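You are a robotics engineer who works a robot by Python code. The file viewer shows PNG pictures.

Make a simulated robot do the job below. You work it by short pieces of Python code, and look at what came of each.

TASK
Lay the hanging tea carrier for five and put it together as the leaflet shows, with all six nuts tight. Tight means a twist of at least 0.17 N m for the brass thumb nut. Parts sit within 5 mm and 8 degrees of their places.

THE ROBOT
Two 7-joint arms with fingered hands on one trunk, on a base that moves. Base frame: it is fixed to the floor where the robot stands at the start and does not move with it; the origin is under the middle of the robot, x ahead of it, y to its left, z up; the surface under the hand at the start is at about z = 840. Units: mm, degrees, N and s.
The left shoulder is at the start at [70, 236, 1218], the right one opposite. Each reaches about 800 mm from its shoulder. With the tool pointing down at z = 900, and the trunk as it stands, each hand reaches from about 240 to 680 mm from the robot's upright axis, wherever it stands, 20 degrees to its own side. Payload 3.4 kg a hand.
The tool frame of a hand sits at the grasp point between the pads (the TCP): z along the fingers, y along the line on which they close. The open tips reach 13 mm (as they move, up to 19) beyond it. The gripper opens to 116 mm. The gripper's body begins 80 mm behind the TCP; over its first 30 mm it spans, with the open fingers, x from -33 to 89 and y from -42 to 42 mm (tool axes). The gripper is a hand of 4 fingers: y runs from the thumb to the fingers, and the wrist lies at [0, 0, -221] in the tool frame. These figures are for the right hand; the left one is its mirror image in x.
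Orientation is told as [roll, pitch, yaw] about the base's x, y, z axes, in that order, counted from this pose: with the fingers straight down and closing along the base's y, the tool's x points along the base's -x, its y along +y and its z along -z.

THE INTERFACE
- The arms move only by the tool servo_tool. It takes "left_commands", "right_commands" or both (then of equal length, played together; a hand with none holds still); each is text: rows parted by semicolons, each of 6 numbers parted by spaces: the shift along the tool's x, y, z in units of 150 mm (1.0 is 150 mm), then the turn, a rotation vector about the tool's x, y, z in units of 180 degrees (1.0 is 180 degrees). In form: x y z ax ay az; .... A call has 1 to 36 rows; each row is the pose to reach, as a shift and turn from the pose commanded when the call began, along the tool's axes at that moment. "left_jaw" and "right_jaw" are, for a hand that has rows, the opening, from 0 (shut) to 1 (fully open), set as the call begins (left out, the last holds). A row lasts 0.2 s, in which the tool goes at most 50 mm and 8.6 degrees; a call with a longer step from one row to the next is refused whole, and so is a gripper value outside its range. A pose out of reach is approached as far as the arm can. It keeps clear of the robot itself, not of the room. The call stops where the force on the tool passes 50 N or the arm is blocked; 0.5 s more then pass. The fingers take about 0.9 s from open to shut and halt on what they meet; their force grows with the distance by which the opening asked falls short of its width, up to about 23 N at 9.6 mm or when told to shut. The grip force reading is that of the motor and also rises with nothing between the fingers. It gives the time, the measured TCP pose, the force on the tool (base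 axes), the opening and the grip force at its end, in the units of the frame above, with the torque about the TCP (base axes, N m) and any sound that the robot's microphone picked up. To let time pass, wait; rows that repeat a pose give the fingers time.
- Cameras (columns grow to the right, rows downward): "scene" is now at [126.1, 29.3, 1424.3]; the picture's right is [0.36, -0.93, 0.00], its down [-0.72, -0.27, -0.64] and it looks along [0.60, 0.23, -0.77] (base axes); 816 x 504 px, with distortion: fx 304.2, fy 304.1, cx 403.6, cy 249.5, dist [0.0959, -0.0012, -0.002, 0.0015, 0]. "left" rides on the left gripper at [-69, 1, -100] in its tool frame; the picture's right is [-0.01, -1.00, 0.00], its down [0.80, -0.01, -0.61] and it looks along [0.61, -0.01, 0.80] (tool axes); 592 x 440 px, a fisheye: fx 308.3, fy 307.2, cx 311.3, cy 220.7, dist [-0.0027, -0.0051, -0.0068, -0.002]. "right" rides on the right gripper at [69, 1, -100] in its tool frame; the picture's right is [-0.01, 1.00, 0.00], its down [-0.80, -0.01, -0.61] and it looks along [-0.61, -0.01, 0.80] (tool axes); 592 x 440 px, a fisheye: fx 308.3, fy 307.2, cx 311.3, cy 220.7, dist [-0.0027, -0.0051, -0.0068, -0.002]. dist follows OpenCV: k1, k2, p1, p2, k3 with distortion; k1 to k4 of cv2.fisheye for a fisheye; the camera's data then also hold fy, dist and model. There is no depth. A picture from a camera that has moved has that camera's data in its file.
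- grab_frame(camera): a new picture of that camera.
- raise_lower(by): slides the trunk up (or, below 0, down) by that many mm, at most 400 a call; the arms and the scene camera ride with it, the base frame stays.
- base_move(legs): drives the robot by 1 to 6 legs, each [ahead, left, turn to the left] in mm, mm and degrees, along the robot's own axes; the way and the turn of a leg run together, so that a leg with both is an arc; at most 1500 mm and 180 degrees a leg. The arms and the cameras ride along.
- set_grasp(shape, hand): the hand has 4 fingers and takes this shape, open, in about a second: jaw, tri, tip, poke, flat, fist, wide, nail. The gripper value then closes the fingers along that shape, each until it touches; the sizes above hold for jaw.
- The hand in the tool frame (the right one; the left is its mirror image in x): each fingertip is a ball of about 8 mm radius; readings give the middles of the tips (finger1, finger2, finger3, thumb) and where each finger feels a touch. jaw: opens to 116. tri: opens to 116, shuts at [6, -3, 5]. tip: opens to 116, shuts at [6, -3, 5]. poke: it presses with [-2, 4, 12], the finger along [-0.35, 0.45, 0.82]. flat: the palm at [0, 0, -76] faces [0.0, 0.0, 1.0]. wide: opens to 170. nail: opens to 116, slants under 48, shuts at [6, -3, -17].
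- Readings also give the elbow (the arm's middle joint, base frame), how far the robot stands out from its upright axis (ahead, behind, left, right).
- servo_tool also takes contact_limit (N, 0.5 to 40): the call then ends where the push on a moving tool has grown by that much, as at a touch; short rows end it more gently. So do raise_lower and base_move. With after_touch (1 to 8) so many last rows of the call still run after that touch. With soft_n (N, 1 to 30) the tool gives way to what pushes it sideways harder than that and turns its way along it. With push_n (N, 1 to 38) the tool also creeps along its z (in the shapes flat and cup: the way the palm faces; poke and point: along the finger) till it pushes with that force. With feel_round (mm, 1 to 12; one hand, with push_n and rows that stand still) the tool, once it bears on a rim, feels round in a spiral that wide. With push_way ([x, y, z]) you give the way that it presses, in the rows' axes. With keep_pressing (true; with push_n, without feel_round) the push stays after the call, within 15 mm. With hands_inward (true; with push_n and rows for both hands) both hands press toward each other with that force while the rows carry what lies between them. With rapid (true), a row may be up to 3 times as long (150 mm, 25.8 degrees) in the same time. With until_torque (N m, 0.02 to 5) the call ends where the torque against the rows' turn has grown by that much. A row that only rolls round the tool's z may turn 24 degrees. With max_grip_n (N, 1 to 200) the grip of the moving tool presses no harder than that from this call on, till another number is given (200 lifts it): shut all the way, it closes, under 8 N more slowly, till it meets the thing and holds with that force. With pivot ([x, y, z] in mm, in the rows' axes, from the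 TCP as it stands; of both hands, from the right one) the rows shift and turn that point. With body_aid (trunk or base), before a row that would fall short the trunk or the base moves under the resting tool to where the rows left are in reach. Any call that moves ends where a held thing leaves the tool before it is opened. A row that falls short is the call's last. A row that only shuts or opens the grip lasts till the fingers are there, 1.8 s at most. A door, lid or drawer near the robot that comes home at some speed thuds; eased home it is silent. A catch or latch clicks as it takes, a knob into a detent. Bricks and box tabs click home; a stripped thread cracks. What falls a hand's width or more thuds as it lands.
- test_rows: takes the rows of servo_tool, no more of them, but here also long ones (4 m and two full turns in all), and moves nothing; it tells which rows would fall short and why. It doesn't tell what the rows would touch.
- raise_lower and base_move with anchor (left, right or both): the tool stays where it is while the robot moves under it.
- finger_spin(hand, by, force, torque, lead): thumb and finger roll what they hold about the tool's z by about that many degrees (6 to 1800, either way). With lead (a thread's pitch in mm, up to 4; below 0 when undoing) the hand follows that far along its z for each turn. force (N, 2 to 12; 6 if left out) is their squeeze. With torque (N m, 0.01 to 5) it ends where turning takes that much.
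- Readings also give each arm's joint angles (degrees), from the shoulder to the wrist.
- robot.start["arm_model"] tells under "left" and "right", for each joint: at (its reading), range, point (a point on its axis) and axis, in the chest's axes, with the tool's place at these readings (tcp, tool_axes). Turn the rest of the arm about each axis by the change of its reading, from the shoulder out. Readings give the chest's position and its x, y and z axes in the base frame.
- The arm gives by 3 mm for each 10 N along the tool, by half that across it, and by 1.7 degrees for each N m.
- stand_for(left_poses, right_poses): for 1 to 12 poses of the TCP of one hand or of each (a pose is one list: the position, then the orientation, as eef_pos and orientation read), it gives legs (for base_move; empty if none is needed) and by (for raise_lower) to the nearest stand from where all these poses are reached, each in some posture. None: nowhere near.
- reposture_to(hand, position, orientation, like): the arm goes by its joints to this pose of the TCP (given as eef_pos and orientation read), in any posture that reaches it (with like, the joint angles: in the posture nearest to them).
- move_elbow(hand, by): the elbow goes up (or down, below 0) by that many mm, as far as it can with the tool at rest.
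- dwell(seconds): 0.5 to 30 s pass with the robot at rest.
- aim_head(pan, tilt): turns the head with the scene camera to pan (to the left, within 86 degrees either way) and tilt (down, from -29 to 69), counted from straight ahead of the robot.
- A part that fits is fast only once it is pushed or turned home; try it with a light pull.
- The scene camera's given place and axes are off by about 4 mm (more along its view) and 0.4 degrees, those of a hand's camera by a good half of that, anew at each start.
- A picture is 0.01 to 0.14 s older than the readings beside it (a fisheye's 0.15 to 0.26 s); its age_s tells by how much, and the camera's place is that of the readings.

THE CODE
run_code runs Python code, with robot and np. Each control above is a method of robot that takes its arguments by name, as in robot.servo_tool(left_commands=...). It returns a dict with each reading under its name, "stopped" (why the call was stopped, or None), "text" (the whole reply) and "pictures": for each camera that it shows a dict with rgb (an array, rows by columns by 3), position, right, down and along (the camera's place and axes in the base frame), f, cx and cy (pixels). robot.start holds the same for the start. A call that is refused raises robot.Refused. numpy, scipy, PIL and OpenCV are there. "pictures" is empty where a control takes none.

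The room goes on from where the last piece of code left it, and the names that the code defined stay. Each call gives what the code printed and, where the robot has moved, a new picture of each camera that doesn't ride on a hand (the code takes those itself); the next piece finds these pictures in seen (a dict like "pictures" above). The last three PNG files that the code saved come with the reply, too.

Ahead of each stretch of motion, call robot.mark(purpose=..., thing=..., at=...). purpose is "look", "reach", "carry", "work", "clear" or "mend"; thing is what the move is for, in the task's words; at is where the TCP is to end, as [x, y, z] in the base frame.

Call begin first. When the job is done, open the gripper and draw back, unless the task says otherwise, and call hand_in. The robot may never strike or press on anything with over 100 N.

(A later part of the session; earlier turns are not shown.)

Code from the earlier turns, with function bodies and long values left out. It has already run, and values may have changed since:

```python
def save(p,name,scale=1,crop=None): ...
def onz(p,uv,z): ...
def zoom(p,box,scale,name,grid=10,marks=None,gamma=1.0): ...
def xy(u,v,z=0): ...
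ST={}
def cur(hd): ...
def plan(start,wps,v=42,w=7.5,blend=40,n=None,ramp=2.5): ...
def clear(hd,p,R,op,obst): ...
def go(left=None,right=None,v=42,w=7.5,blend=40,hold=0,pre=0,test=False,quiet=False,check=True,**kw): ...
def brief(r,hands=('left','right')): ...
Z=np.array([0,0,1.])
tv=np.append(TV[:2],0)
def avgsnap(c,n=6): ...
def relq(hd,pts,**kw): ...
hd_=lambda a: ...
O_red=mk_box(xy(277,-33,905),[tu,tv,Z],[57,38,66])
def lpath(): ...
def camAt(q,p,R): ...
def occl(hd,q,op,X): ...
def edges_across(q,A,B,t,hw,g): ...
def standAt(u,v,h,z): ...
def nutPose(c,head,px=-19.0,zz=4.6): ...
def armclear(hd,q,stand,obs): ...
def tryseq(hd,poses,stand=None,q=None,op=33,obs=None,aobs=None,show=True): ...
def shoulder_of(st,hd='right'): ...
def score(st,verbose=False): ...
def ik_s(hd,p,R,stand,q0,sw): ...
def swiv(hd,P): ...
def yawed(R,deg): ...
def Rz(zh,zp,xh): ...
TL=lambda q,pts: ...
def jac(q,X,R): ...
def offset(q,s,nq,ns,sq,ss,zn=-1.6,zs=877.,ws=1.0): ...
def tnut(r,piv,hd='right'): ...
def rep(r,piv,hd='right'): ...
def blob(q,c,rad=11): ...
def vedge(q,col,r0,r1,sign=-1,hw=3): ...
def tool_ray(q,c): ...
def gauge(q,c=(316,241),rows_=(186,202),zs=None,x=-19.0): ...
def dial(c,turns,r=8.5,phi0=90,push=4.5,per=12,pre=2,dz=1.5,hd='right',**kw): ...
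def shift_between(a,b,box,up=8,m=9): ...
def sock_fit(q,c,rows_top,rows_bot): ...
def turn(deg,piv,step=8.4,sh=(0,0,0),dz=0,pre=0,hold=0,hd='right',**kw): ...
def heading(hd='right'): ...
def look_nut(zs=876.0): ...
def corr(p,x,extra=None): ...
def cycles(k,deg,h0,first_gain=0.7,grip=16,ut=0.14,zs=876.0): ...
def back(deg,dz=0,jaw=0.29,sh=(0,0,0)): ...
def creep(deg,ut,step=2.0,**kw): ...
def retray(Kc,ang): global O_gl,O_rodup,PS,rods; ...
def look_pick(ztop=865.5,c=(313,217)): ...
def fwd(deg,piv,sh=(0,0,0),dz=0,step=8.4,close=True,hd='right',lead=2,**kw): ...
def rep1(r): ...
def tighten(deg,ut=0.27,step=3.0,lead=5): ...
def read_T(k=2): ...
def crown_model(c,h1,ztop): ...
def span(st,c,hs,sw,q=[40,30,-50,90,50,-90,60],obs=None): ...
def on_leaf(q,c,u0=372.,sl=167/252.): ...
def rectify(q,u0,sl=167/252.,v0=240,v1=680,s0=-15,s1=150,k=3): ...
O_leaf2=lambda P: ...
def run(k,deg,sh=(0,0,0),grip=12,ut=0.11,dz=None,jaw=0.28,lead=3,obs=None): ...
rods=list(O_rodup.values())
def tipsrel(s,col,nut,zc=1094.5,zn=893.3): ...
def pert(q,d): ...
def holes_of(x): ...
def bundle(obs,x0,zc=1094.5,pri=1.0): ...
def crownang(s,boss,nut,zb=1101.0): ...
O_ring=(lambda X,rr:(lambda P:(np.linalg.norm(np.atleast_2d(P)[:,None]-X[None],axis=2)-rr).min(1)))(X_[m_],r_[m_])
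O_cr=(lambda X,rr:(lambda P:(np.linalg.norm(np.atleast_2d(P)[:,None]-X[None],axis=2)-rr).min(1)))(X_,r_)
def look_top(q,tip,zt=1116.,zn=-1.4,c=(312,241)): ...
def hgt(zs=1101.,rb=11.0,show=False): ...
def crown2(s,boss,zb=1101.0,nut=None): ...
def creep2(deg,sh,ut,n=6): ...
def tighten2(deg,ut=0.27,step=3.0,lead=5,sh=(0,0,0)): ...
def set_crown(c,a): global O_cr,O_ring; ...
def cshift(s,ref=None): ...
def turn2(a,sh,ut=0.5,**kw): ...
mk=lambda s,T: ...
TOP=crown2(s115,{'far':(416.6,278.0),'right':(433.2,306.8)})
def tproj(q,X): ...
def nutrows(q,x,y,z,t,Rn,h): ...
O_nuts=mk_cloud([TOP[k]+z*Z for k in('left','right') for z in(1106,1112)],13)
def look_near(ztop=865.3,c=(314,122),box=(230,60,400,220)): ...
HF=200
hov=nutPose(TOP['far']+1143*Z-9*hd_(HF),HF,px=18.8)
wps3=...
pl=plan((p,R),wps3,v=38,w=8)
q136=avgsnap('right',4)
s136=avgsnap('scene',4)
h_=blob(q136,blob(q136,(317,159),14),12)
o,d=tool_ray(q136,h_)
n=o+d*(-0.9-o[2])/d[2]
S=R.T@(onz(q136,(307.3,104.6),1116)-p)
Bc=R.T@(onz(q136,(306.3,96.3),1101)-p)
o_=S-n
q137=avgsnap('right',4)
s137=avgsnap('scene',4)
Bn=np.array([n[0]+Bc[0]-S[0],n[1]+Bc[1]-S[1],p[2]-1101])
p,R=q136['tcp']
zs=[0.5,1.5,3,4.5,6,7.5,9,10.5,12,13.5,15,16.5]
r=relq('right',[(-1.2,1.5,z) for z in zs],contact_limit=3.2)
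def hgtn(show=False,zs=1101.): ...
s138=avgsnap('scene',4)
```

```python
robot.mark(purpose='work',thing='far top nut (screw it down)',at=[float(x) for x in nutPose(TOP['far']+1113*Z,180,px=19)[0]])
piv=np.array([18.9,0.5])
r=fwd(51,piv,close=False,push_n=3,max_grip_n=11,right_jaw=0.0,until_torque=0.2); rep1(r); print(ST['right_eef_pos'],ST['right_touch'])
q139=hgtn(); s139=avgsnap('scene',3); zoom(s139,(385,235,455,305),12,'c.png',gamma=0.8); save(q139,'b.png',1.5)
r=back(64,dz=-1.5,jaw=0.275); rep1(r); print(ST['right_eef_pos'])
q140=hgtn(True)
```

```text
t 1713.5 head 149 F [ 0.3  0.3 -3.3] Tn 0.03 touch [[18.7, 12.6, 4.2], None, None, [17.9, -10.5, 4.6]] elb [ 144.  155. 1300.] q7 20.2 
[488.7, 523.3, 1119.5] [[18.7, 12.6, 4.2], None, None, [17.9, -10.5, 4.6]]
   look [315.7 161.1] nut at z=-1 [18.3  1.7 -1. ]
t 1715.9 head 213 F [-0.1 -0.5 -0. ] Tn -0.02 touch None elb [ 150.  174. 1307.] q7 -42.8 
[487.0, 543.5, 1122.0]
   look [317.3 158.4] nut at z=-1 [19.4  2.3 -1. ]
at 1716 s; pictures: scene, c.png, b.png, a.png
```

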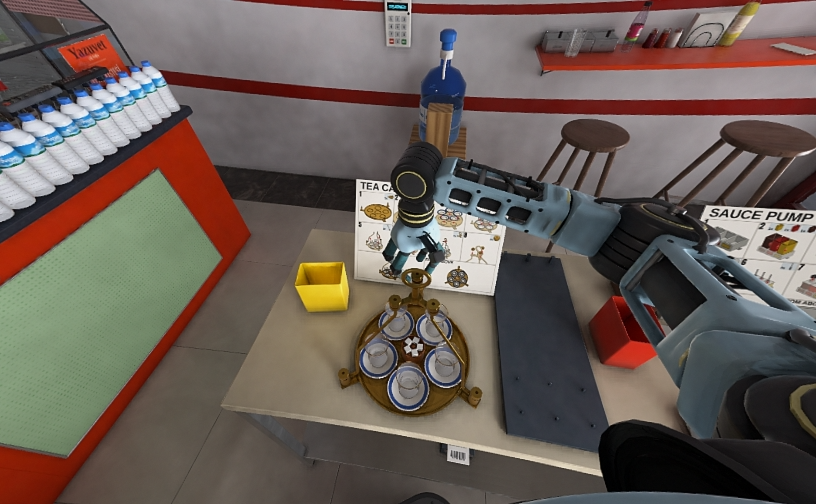

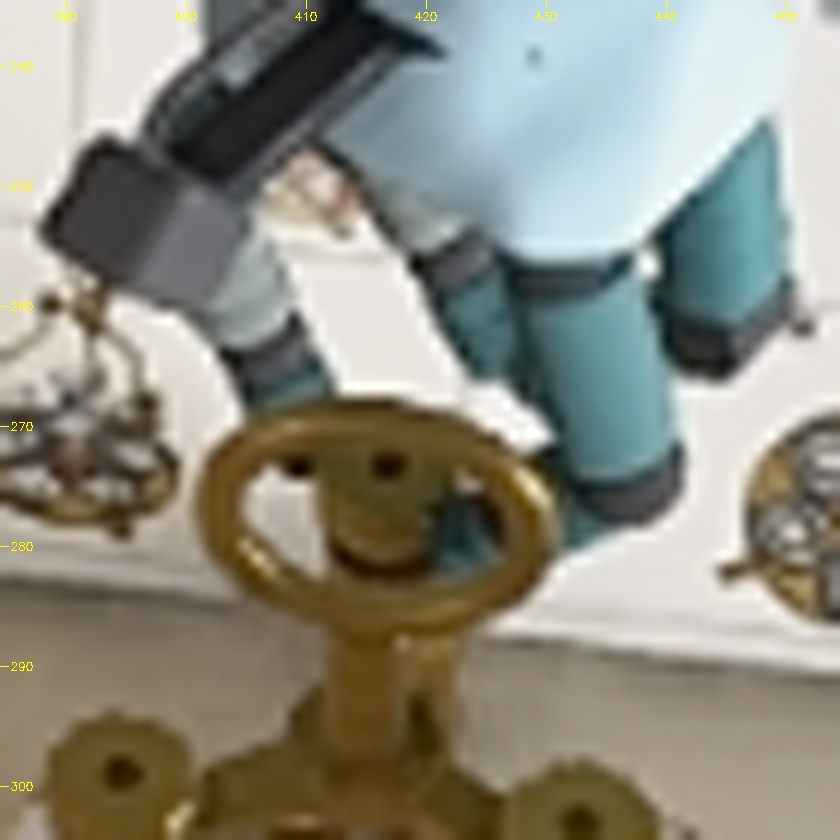

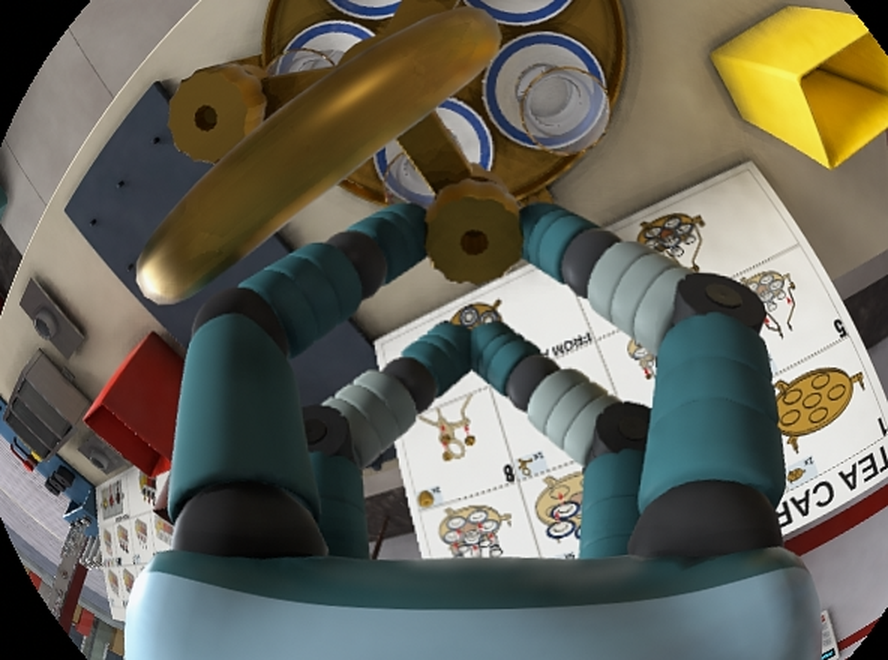

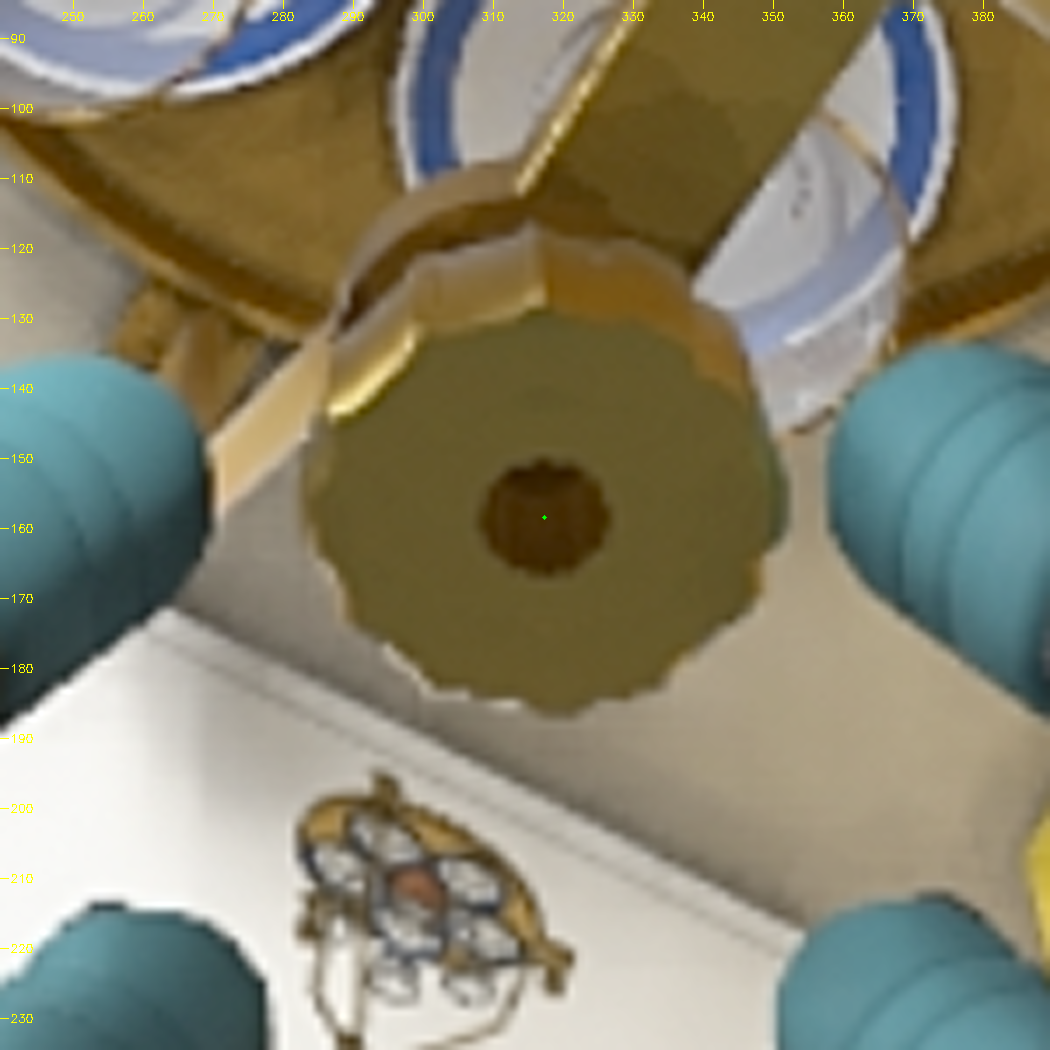

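```python
def rep1(r):
    p,R=cur('right'); F=R.T@np.array(r['right_ft_force']); T=r.get('right_touch'); ex=[l for l in r['text'].split('\n') if not l.startswith(('time','left_','right_','trunk','robot x','stands','chest','head','left joints','right joints'))]
    tt=T
    if T and T[1] and T[2] and not T[0] and not T[3]: tt=np.round((np.array(T[1])+T[2])/2,1)
    if T and T[0] and T[3] and not T[1] and not T[2]: tt=np.round((np.array(T[0])+T[3])/2,1)
    print('t',r['time'],'head %.0f'%heading(),'F',np.round(F,1),'Tn %.2f'%tnut(r,piv),'touch',tt,'z',p[2],ex if ex else '')
    return F
run(10,65,sh=(0,0.6,0.3),jaw=0.275,lead=3,obs=[O_cr],dz=0.13); print(ST['right_eef_pos'])
q141=hgtn(True)
```

```text
t 1718.7 head 148 F [-0.3 -0.4 -0.7] Tn 0.02 touch [19.4  0.3  4. ] z 1121.5 
t 1724.1 head 148 F [-2.1  0.7  0. ] Tn 0.06 touch [18.7 -0.1  4. ] z 1120.7 
t 1729.4 head 148 F [-0.2  0.5 -1.4] Tn 0.00 touch [18.4 -0.6  4.1] z 1120.7 
t 1735.1 head 148 F [-1.3  0.5  0.3] Tn 0.04 touch [18.6 -0.2  3.8] z 1120.6 
t 1740.6 head 148 F [-0.3  0.8  0.2] Tn 0.03 touch [19.   0.   4.6] z 1120.8 
t 1745.9 head 148 F [-1.2  0.2 -0.3] Tn 0.02 touch [18.5 -0.8  4.2] z 1120.4 
t 1751.1 head 148 F [-3.   0.1 -0.3] Tn -0.02 touch [18.2 -0.2  4. ] z 1120.0 
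t 1756.5 head 148 F [-1.7 -0.4  0. ] Tn -0.03 touch [18.7  0.   4. ] z 1119.8 
t 1762.0 head 148 F [-0.8  1.4 -0.2] Tn 0.04 touch [18.4 -0.6  4.4] z 1120.1 
t 1767.4 head 148 F [-0.7  0.9 -0. ] Tn 0.04 touch [18.7 -1.2  4.1] z 1118.7 
arm room 114 head 213.3
[486.7, 544.6, 1119.9]
   look [312.5 159. ] nut at z=-1 [19.2  0.6 -1. ]
at 1770 s; pictures: scene, a.png
```

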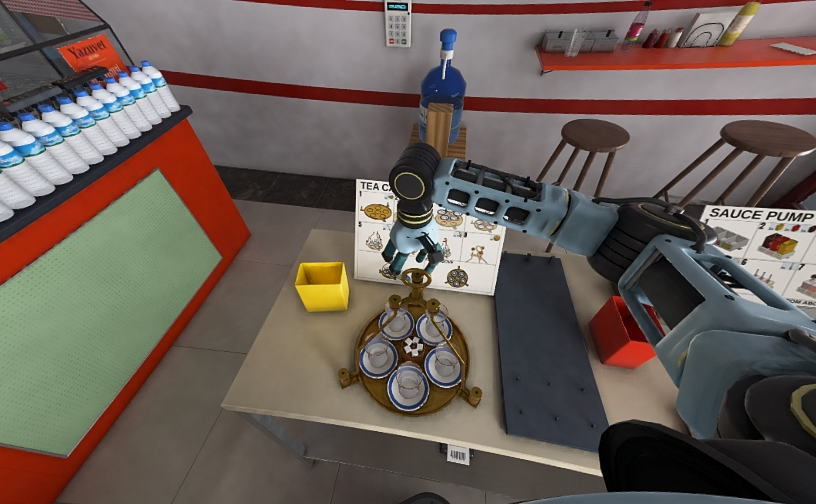

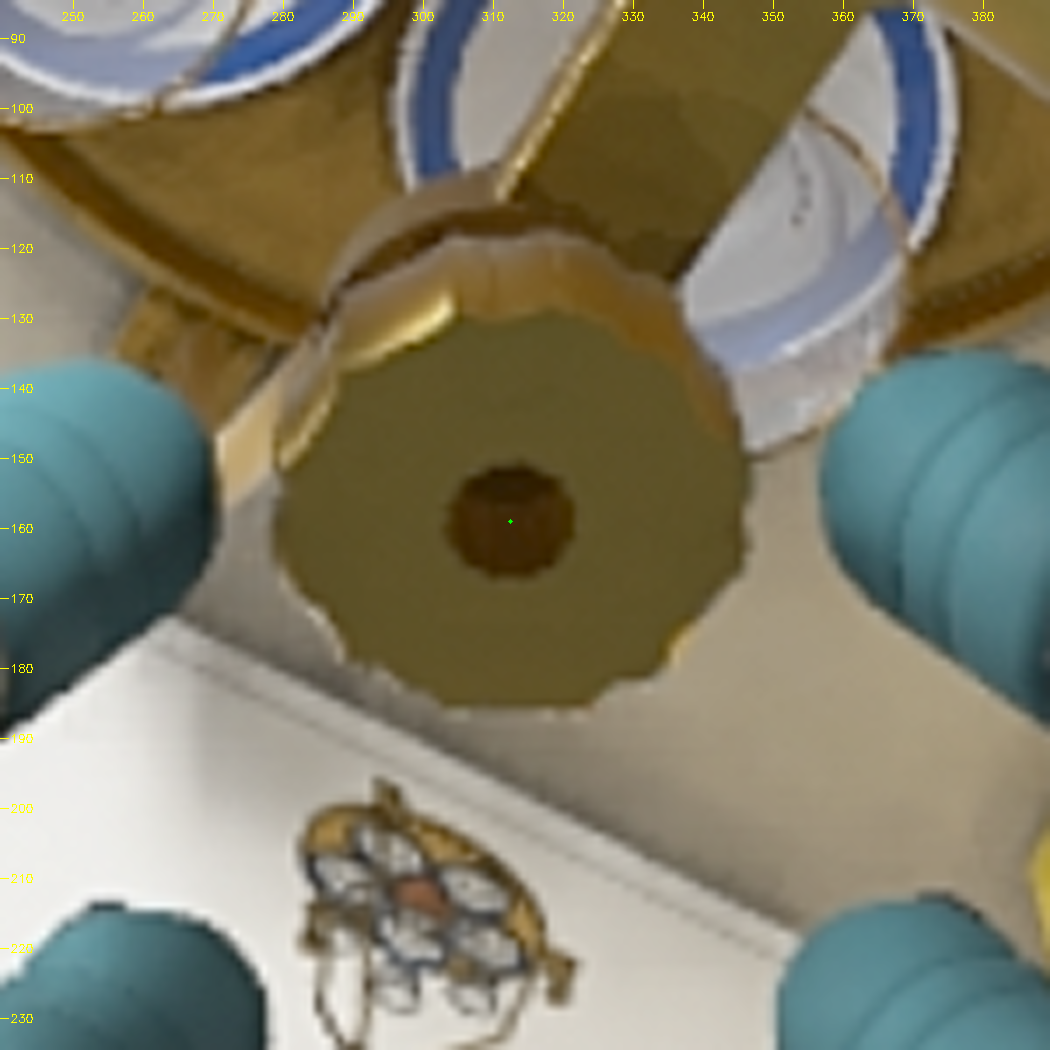

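```python
run(14,65,sh=(-0.1,-0.4,0),jaw=0.275,lead=3,obs=[O_cr],dz=0.12); print(ST['right_eef_pos'])
q142=hgtn(True)
```

```text
t 1772.6 head 148 F [-0.3  0.3  0.2] Tn 0.05 touch [18.4  0.5  3.8] z 1120.0 
t 1778.0 head 148 F [-2.3  0.2  0.4] Tn -0.01 touch [17.8  0.6  4.2] z 1118.7 
t 1783.4 head 148 F [-0.8  1.7 -0.6] Tn 0.05 touch [18.4 -0.   4.2] z 1119.9 
t 1788.7 head 148 F [ 0.8 -0.2  0.1] Tn 0.02 touch [18.4 -0.2  4.2] z 1119.4 
t 1794.1 head 148 F [ 0.7 -0.7 -0.3] Tn 0.02 touch [18.5 -1.1  4.2] z 1119.4 
t 1800.1 head 148 F [ 1.   0.1 -1.6] Tn -0.01 touch [17.7  0.5  4. ] z 1117.6 
t 1806.3 head 148 F [-1.4  0.4 -0. ] Tn 0.03 touch [19.4 -0.2  4.6] z 1118.3 
t 1811.6 head 148 F [-1.   1.5 -0.6] Tn 0.02 touch [18.3 -0.1  3.6] z 1118.2 
t 1817.0 head 148 F [-1.8 -0.2 -0.6] Tn 0.06 touch [18.3  0.4  4. ] z 1118.7 
t 1822.4 head 148 F [-0.7  1.3 -0.5] Tn 0.05 touch [18.5 -0.5  4.1] z 1118.2 
t 1828.8 head 148 F [-1.9  2.5  1.4] Tn 0.02 touch [18.4  0.1  4.6] z 1117.2 
t 1835.1 head 148 F [ 0.1 -1.3  0.2] Tn 0.03 touch [18.2  0.2  4.2] z 1118.7 
t 1840.8 head 148 F [ 2.4  0.6 -1.1] Tn -0.02 touch [18.4  0.5  3.6] z 1118.4 
t 1846.1 head 148 F [ 0.6 -2.   0. ] Tn -0.01 touch [18.   0.1  4.1] z 1118.3 
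arm room 112 head 213.0
[486.7, 542.3, 1118.0]
   look [316.3 163.1] nut at z=-1 [17.5  2.  -1. ]
at 1848 s; pictures: scene, a.png
```

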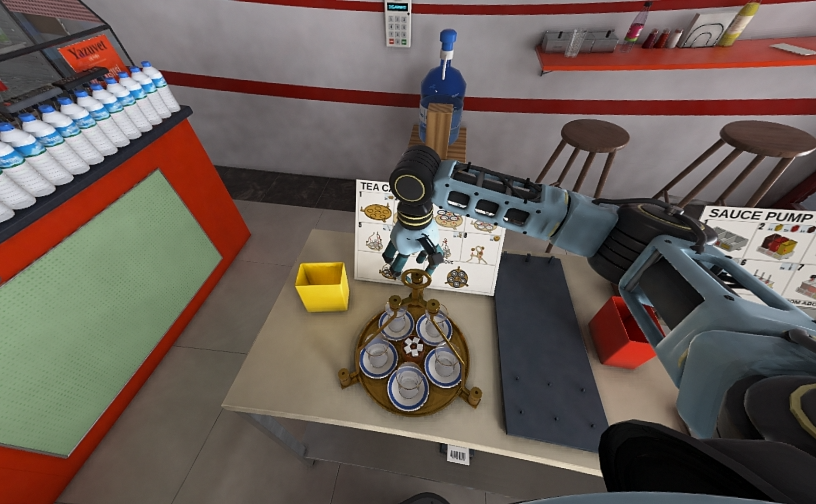

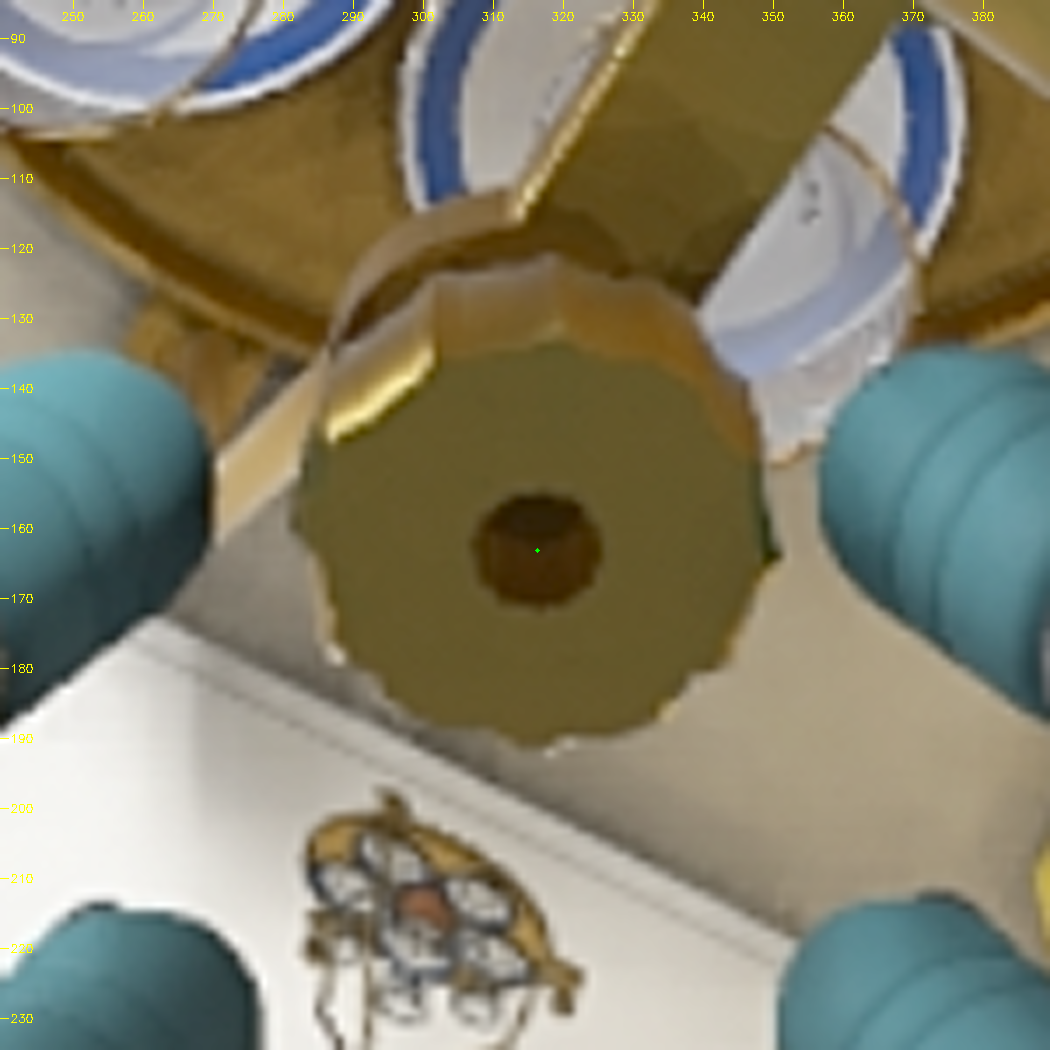

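```python
run(15,65,sh=(-0.3,0,-0.2),jaw=0.275,lead=3,obs=[O_cr],dz=0.10); print(ST['right_eef_pos'],ST.get('right_touch'))
q143=hgtn(True)
```

```text
t 1851.4 head 148 F [-1.5  0.3 -0.2] Tn 0.02 touch [19.8 -0.7  4.4] z 1117.8 
t 1856.9 head 148 F [-1.3  0.3 -0.4] Tn 0.01 touch [18.8  0.1  3.6] z 1117.6 
t 1862.3 head 148 F [-1.3  0.3 -0.3] Tn -0.00 touch [18.5  0.9  3.9] z 1117.8 
t 1867.7 head 148 F [ 0.8 -0.5  0.4] Tn 0.02 touch [18.4 -0.4  4.2] z 1118.0 
t 1873.6 head 148 F [-0.8 -1.8 -0.2] Tn 0.01 touch [18.7  1.   3.4] z 1118.9 
t 1879.1 head 148 F [ 1.1 -0.3  0.1] Tn 0.06 touch [19.2 -0.2  4.4] z 1118.0 
t 1884.9 head 148 F [-0.4  1.1  0.6] Tn 0.05 touch [18.7  0.5  4.1] z 1118.0 
t 1890.3 head 148 F [-3.7 -0.5 -0.1] Tn 0.02 touch [20.   0.6  4.3] z 1117.8 
t 1895.7 head 148 F [ 0.2  0.9 -0.2] Tn -0.00 touch [18.8 -0.8  4.2] z 1118.1 
t 1901.0 head 148 F [-0.9  0.2 -0.3] Tn -0.03 touch [18.2  0.1  3.7] z 1115.6 
t 1906.4 head 148 F [-2.1 -0.3 -1.6] Tn 0.04 touch [19.2 -0.3  4. ] z 1116.2 
t 1911.8 head 148 F [ 1.4  1.9 -0.5] Tn 0.06 touch [18.2  0.   3.4] z 1115.1 
t 1917.0 head 148 F [-0.3 -0.3 -0.7] Tn 0.01 touch [18.8  0.2  3.5] z 1116.9 
t 1922.9 head 148 F [-1.3  1.   0.7] Tn 0.03 touch [18.6  0.   3.5] z 1116.4 
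t 1929.1 head 148 F [-0.6 -0.6 -0.3] Tn 0.04 touch [19.2  0.7  4.8] z 1116.1 
arm room 110 head 213.0
[487.9, 542.7, 1116.5] [[18.2, 12.9, 4.1], None, None, [20.3, -11.6, 5.5]]
   look [316.6 162.6] nut at z=-1 [17.7  2.1 -1. ]
at 1932 s; pictures: scene, a.png
```

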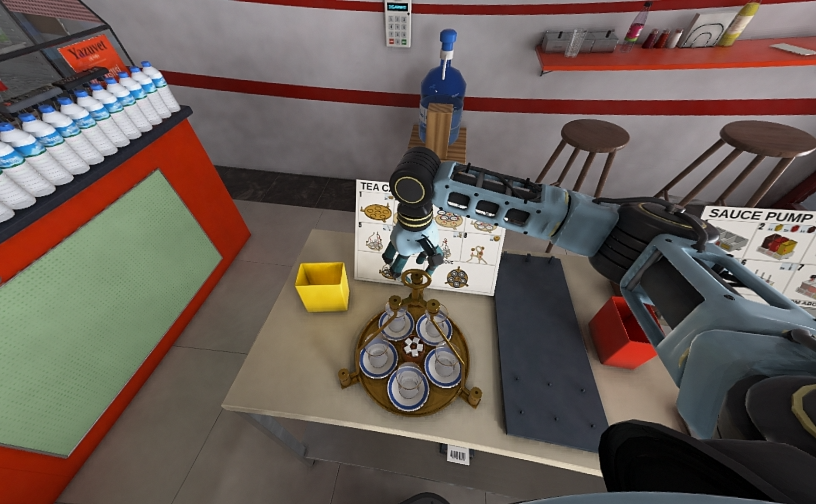

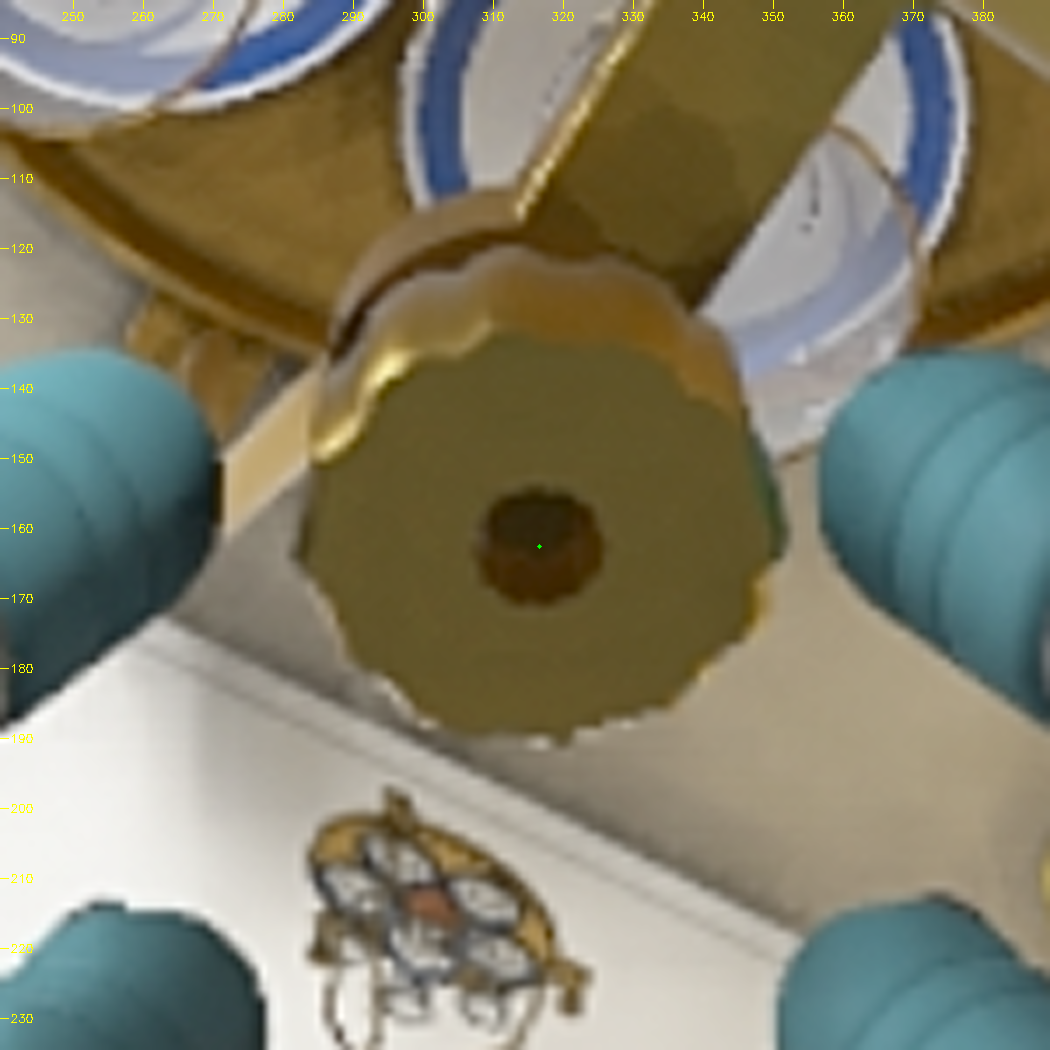

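```python
run(8,65,sh=(-0.3,0.2,-0.3),jaw=0.275,lead=3,obs=[O_cr],dz=0.05); print(ST['right_eef_pos'],ST.get('right_touch'))
q144=hgtn(True); s144=avgsnap('scene',4); zoom(s144,(395,250,440,295),20,'c.png',gamma=0.8)
```

```text
t 1934.4 head 148 F [ 1.1 -0.3  0. ] Tn 0.05 touch [18.4  0.5  3.4] z 1116.3 
t 1939.8 head 148 F [ 0.1 -0.1  0.5] Tn 0.10 touch [18.4  0.8  4. ] z 1117.3 
t 1945.0 head 168 F [ 0.8 -0.8  0.4] Tn 0.06 touch [19.4  1.3  4.2] z 1117.8 ['stopped in row 10 (right hand): the torque grew by the amount asked; the commanded pose is now the measured one']
STOP
[491.9, 531.3, 1117.8] [[18.4, 13.5, 4.4], None, None, [20.3, -10.9, 3.9]]
   look [316.7 160.5] nut at z=-1 [18.6  2.1 -1. ]
at 1945 s; pictures: scene, a.png, c.png
```

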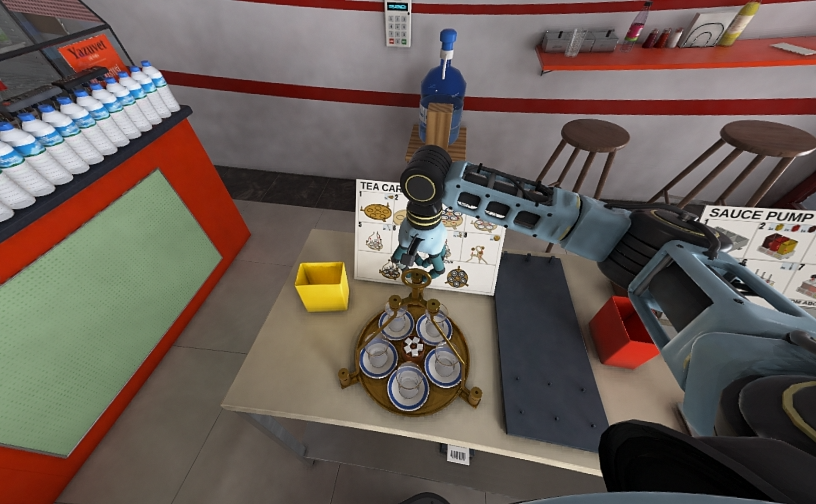

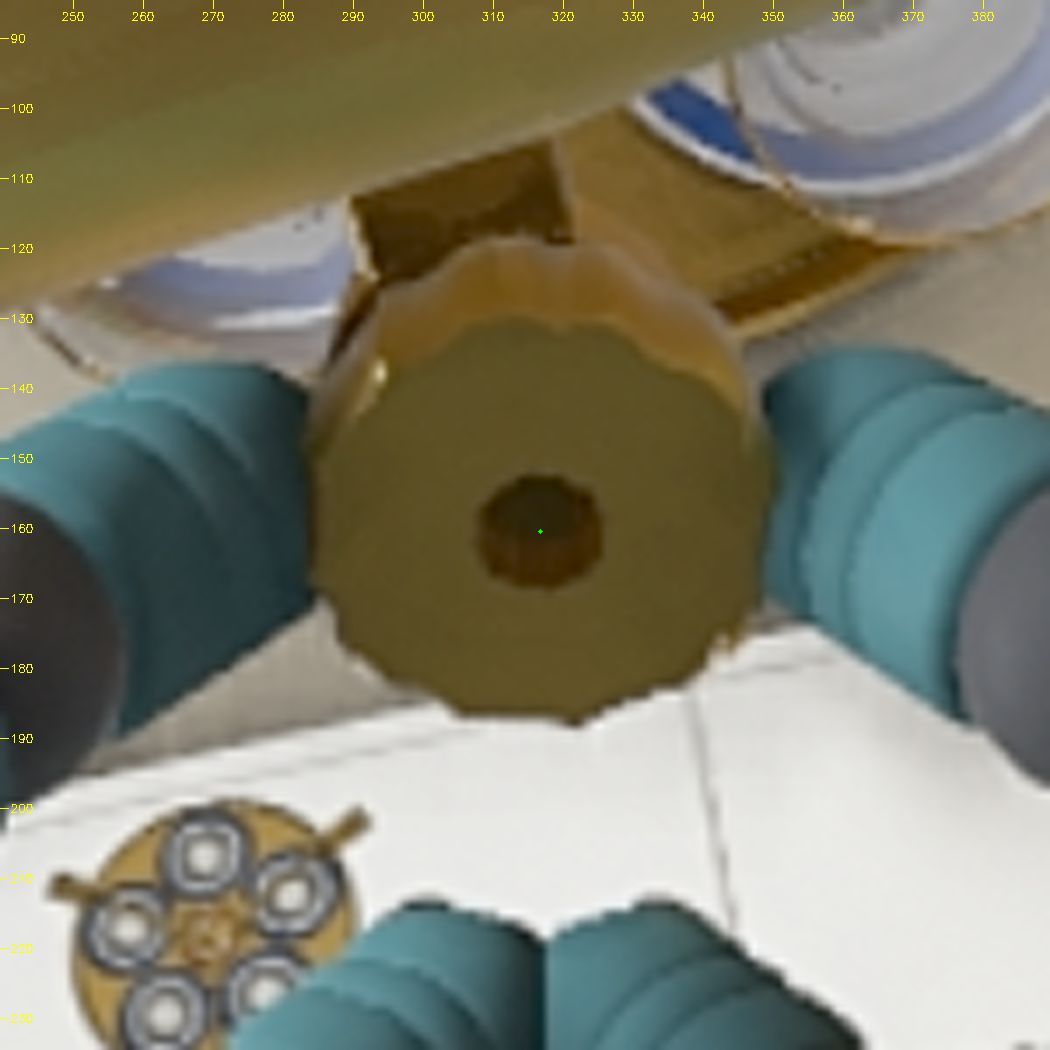

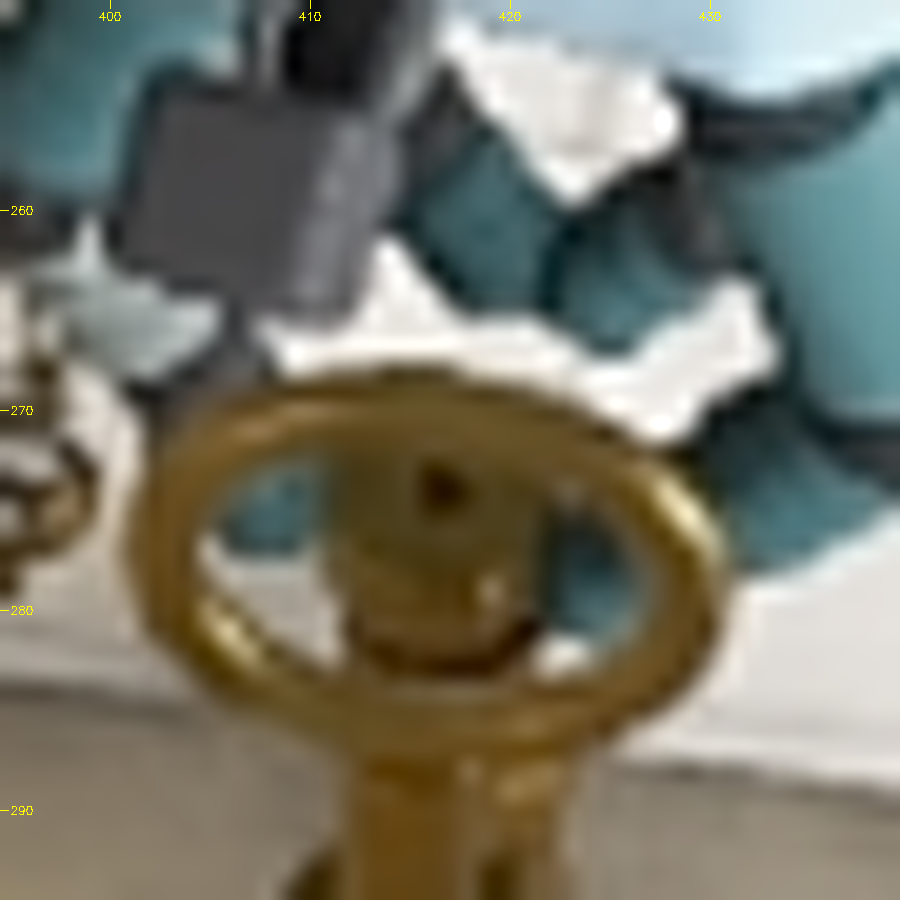

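```python
r=back(45,jaw=0.275,sh=(0,0.3,0.4))
r=tighten2(63,ut=0.28); print(heading(),ST['right_touch']); read_T(1)
q145=hgtn(True)
```

```text
t 1954.2 head 150 F [ 0.1  1.  -0.6] Tn 0.20 touch [18.4  0.5  4. ] z 1115.7 
150.4 [[18.4, 12.5, 4.1], None, None, [18.3, -11.4, 3.8]]
torque [0.2, 0.237]
   look [314.5 164. ] nut at z=-1 [17.1  1.3 -1. ]
at 1955 s; pictures: scene, a.png
```

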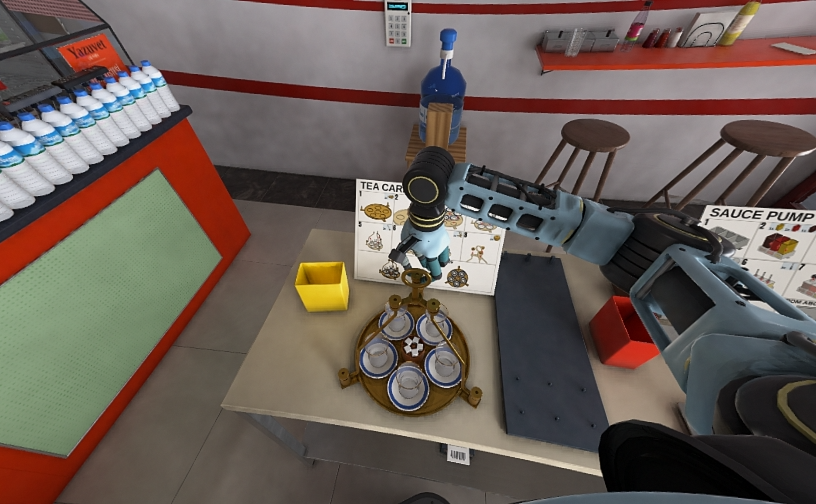

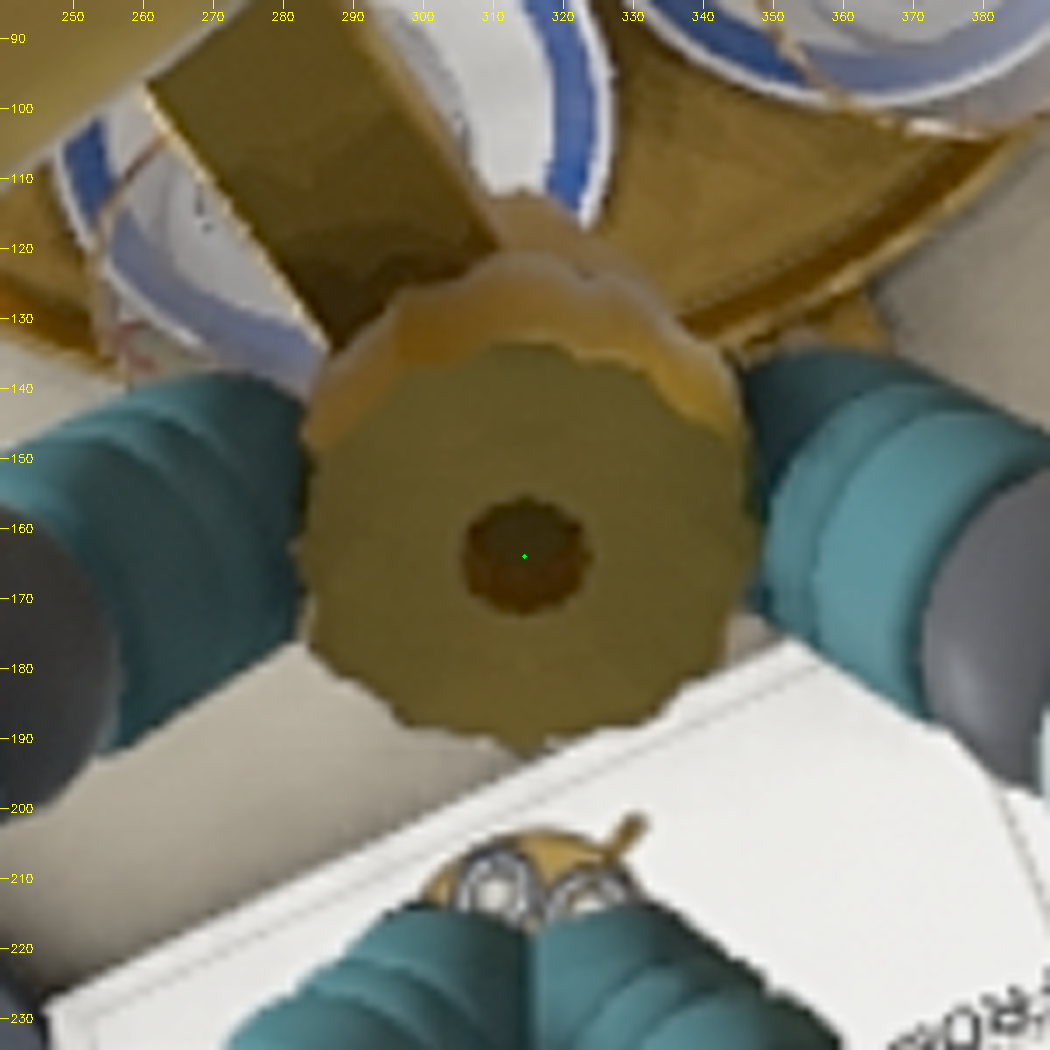

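```python
r=back(50,jaw=0.275,sh=(-0.4,0,-0.5))
r=tighten2(40,ut=0.31); print(heading(),ST['right_touch']); read_T(1)
q146=hgtn(True)
```

```text
t 1963.7 head 161 F [ 0.4 -0.8  0.4] Tn 0.27 touch [18.9  0.6  4.2] z 1116.2 
160.70000000000002 [[18.4, 13.3, 4.5], None, None, [19.4, -12.1, 4.0]]
torque [0.265, 0.241]
   look [315.  160.4] nut at z=-1 [18.6  1.5 -1. ]
at 1964 s; pictures: scene, a.png
```

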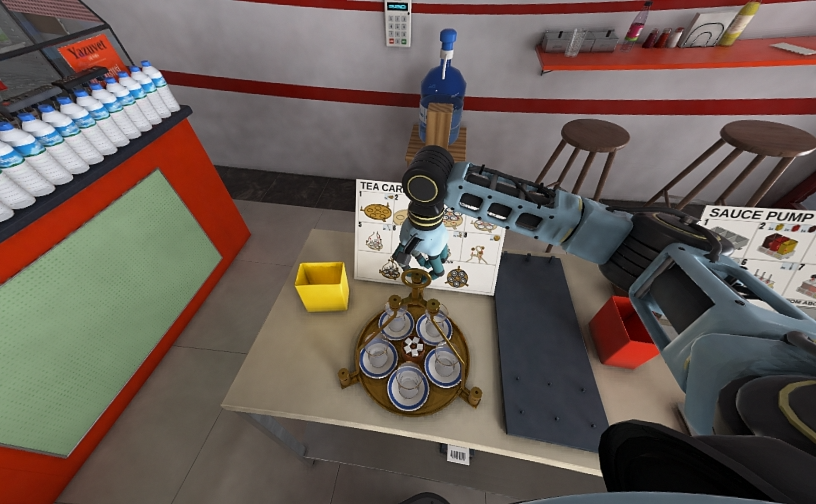

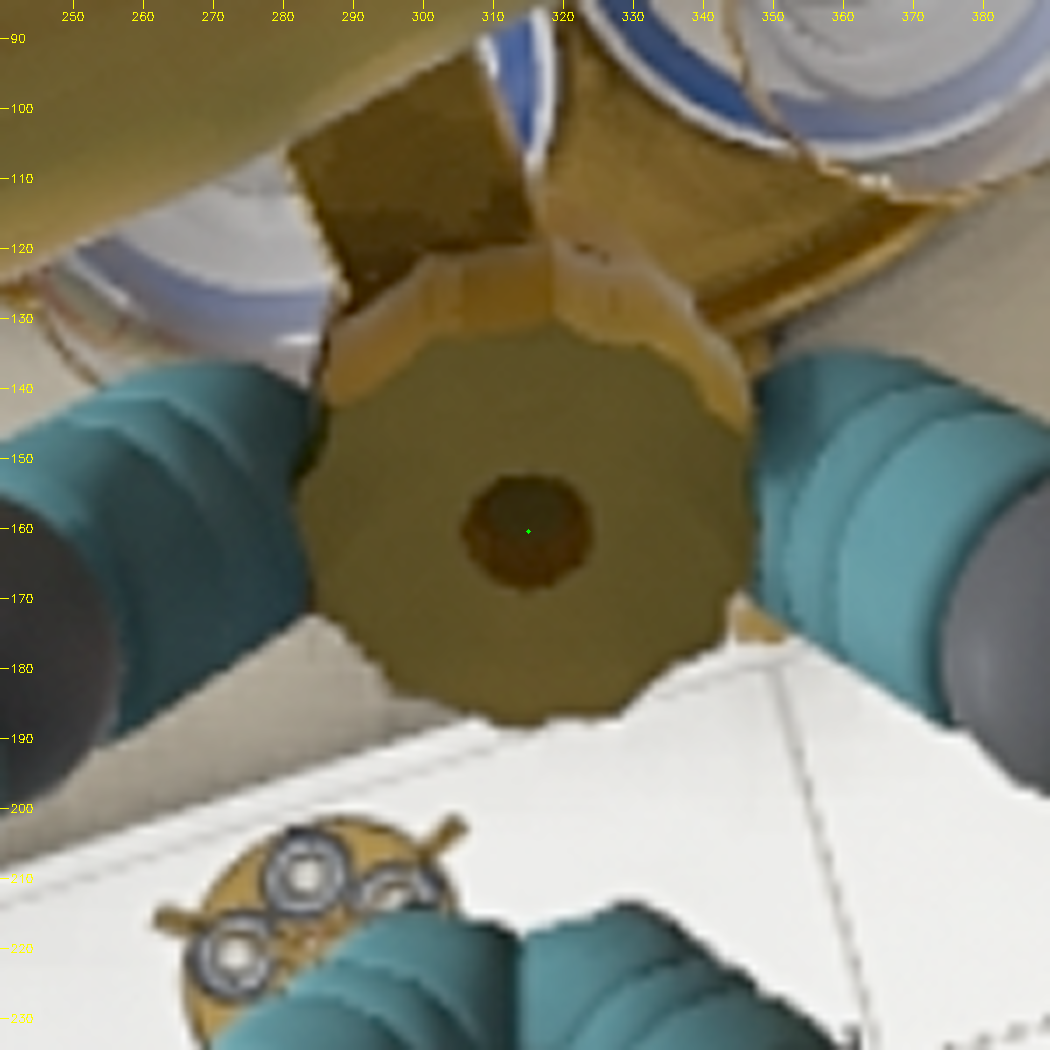

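```python
r=creep(10,0.12); rep1(r); read_T(2)
q147=hgtn(True)
```

```text
t 1965.9 head 150 F [-7.1  0.2 -0.3] Tn 0.04 touch [20.5  0.2  2.8] z 1115.5 
torque [0.037, 0.036, 0.096]
   look [315.1 151.3] nut at z=-1 [22.2  1.6 -1. ]
at 1967 s; pictures: scene, a.png
```

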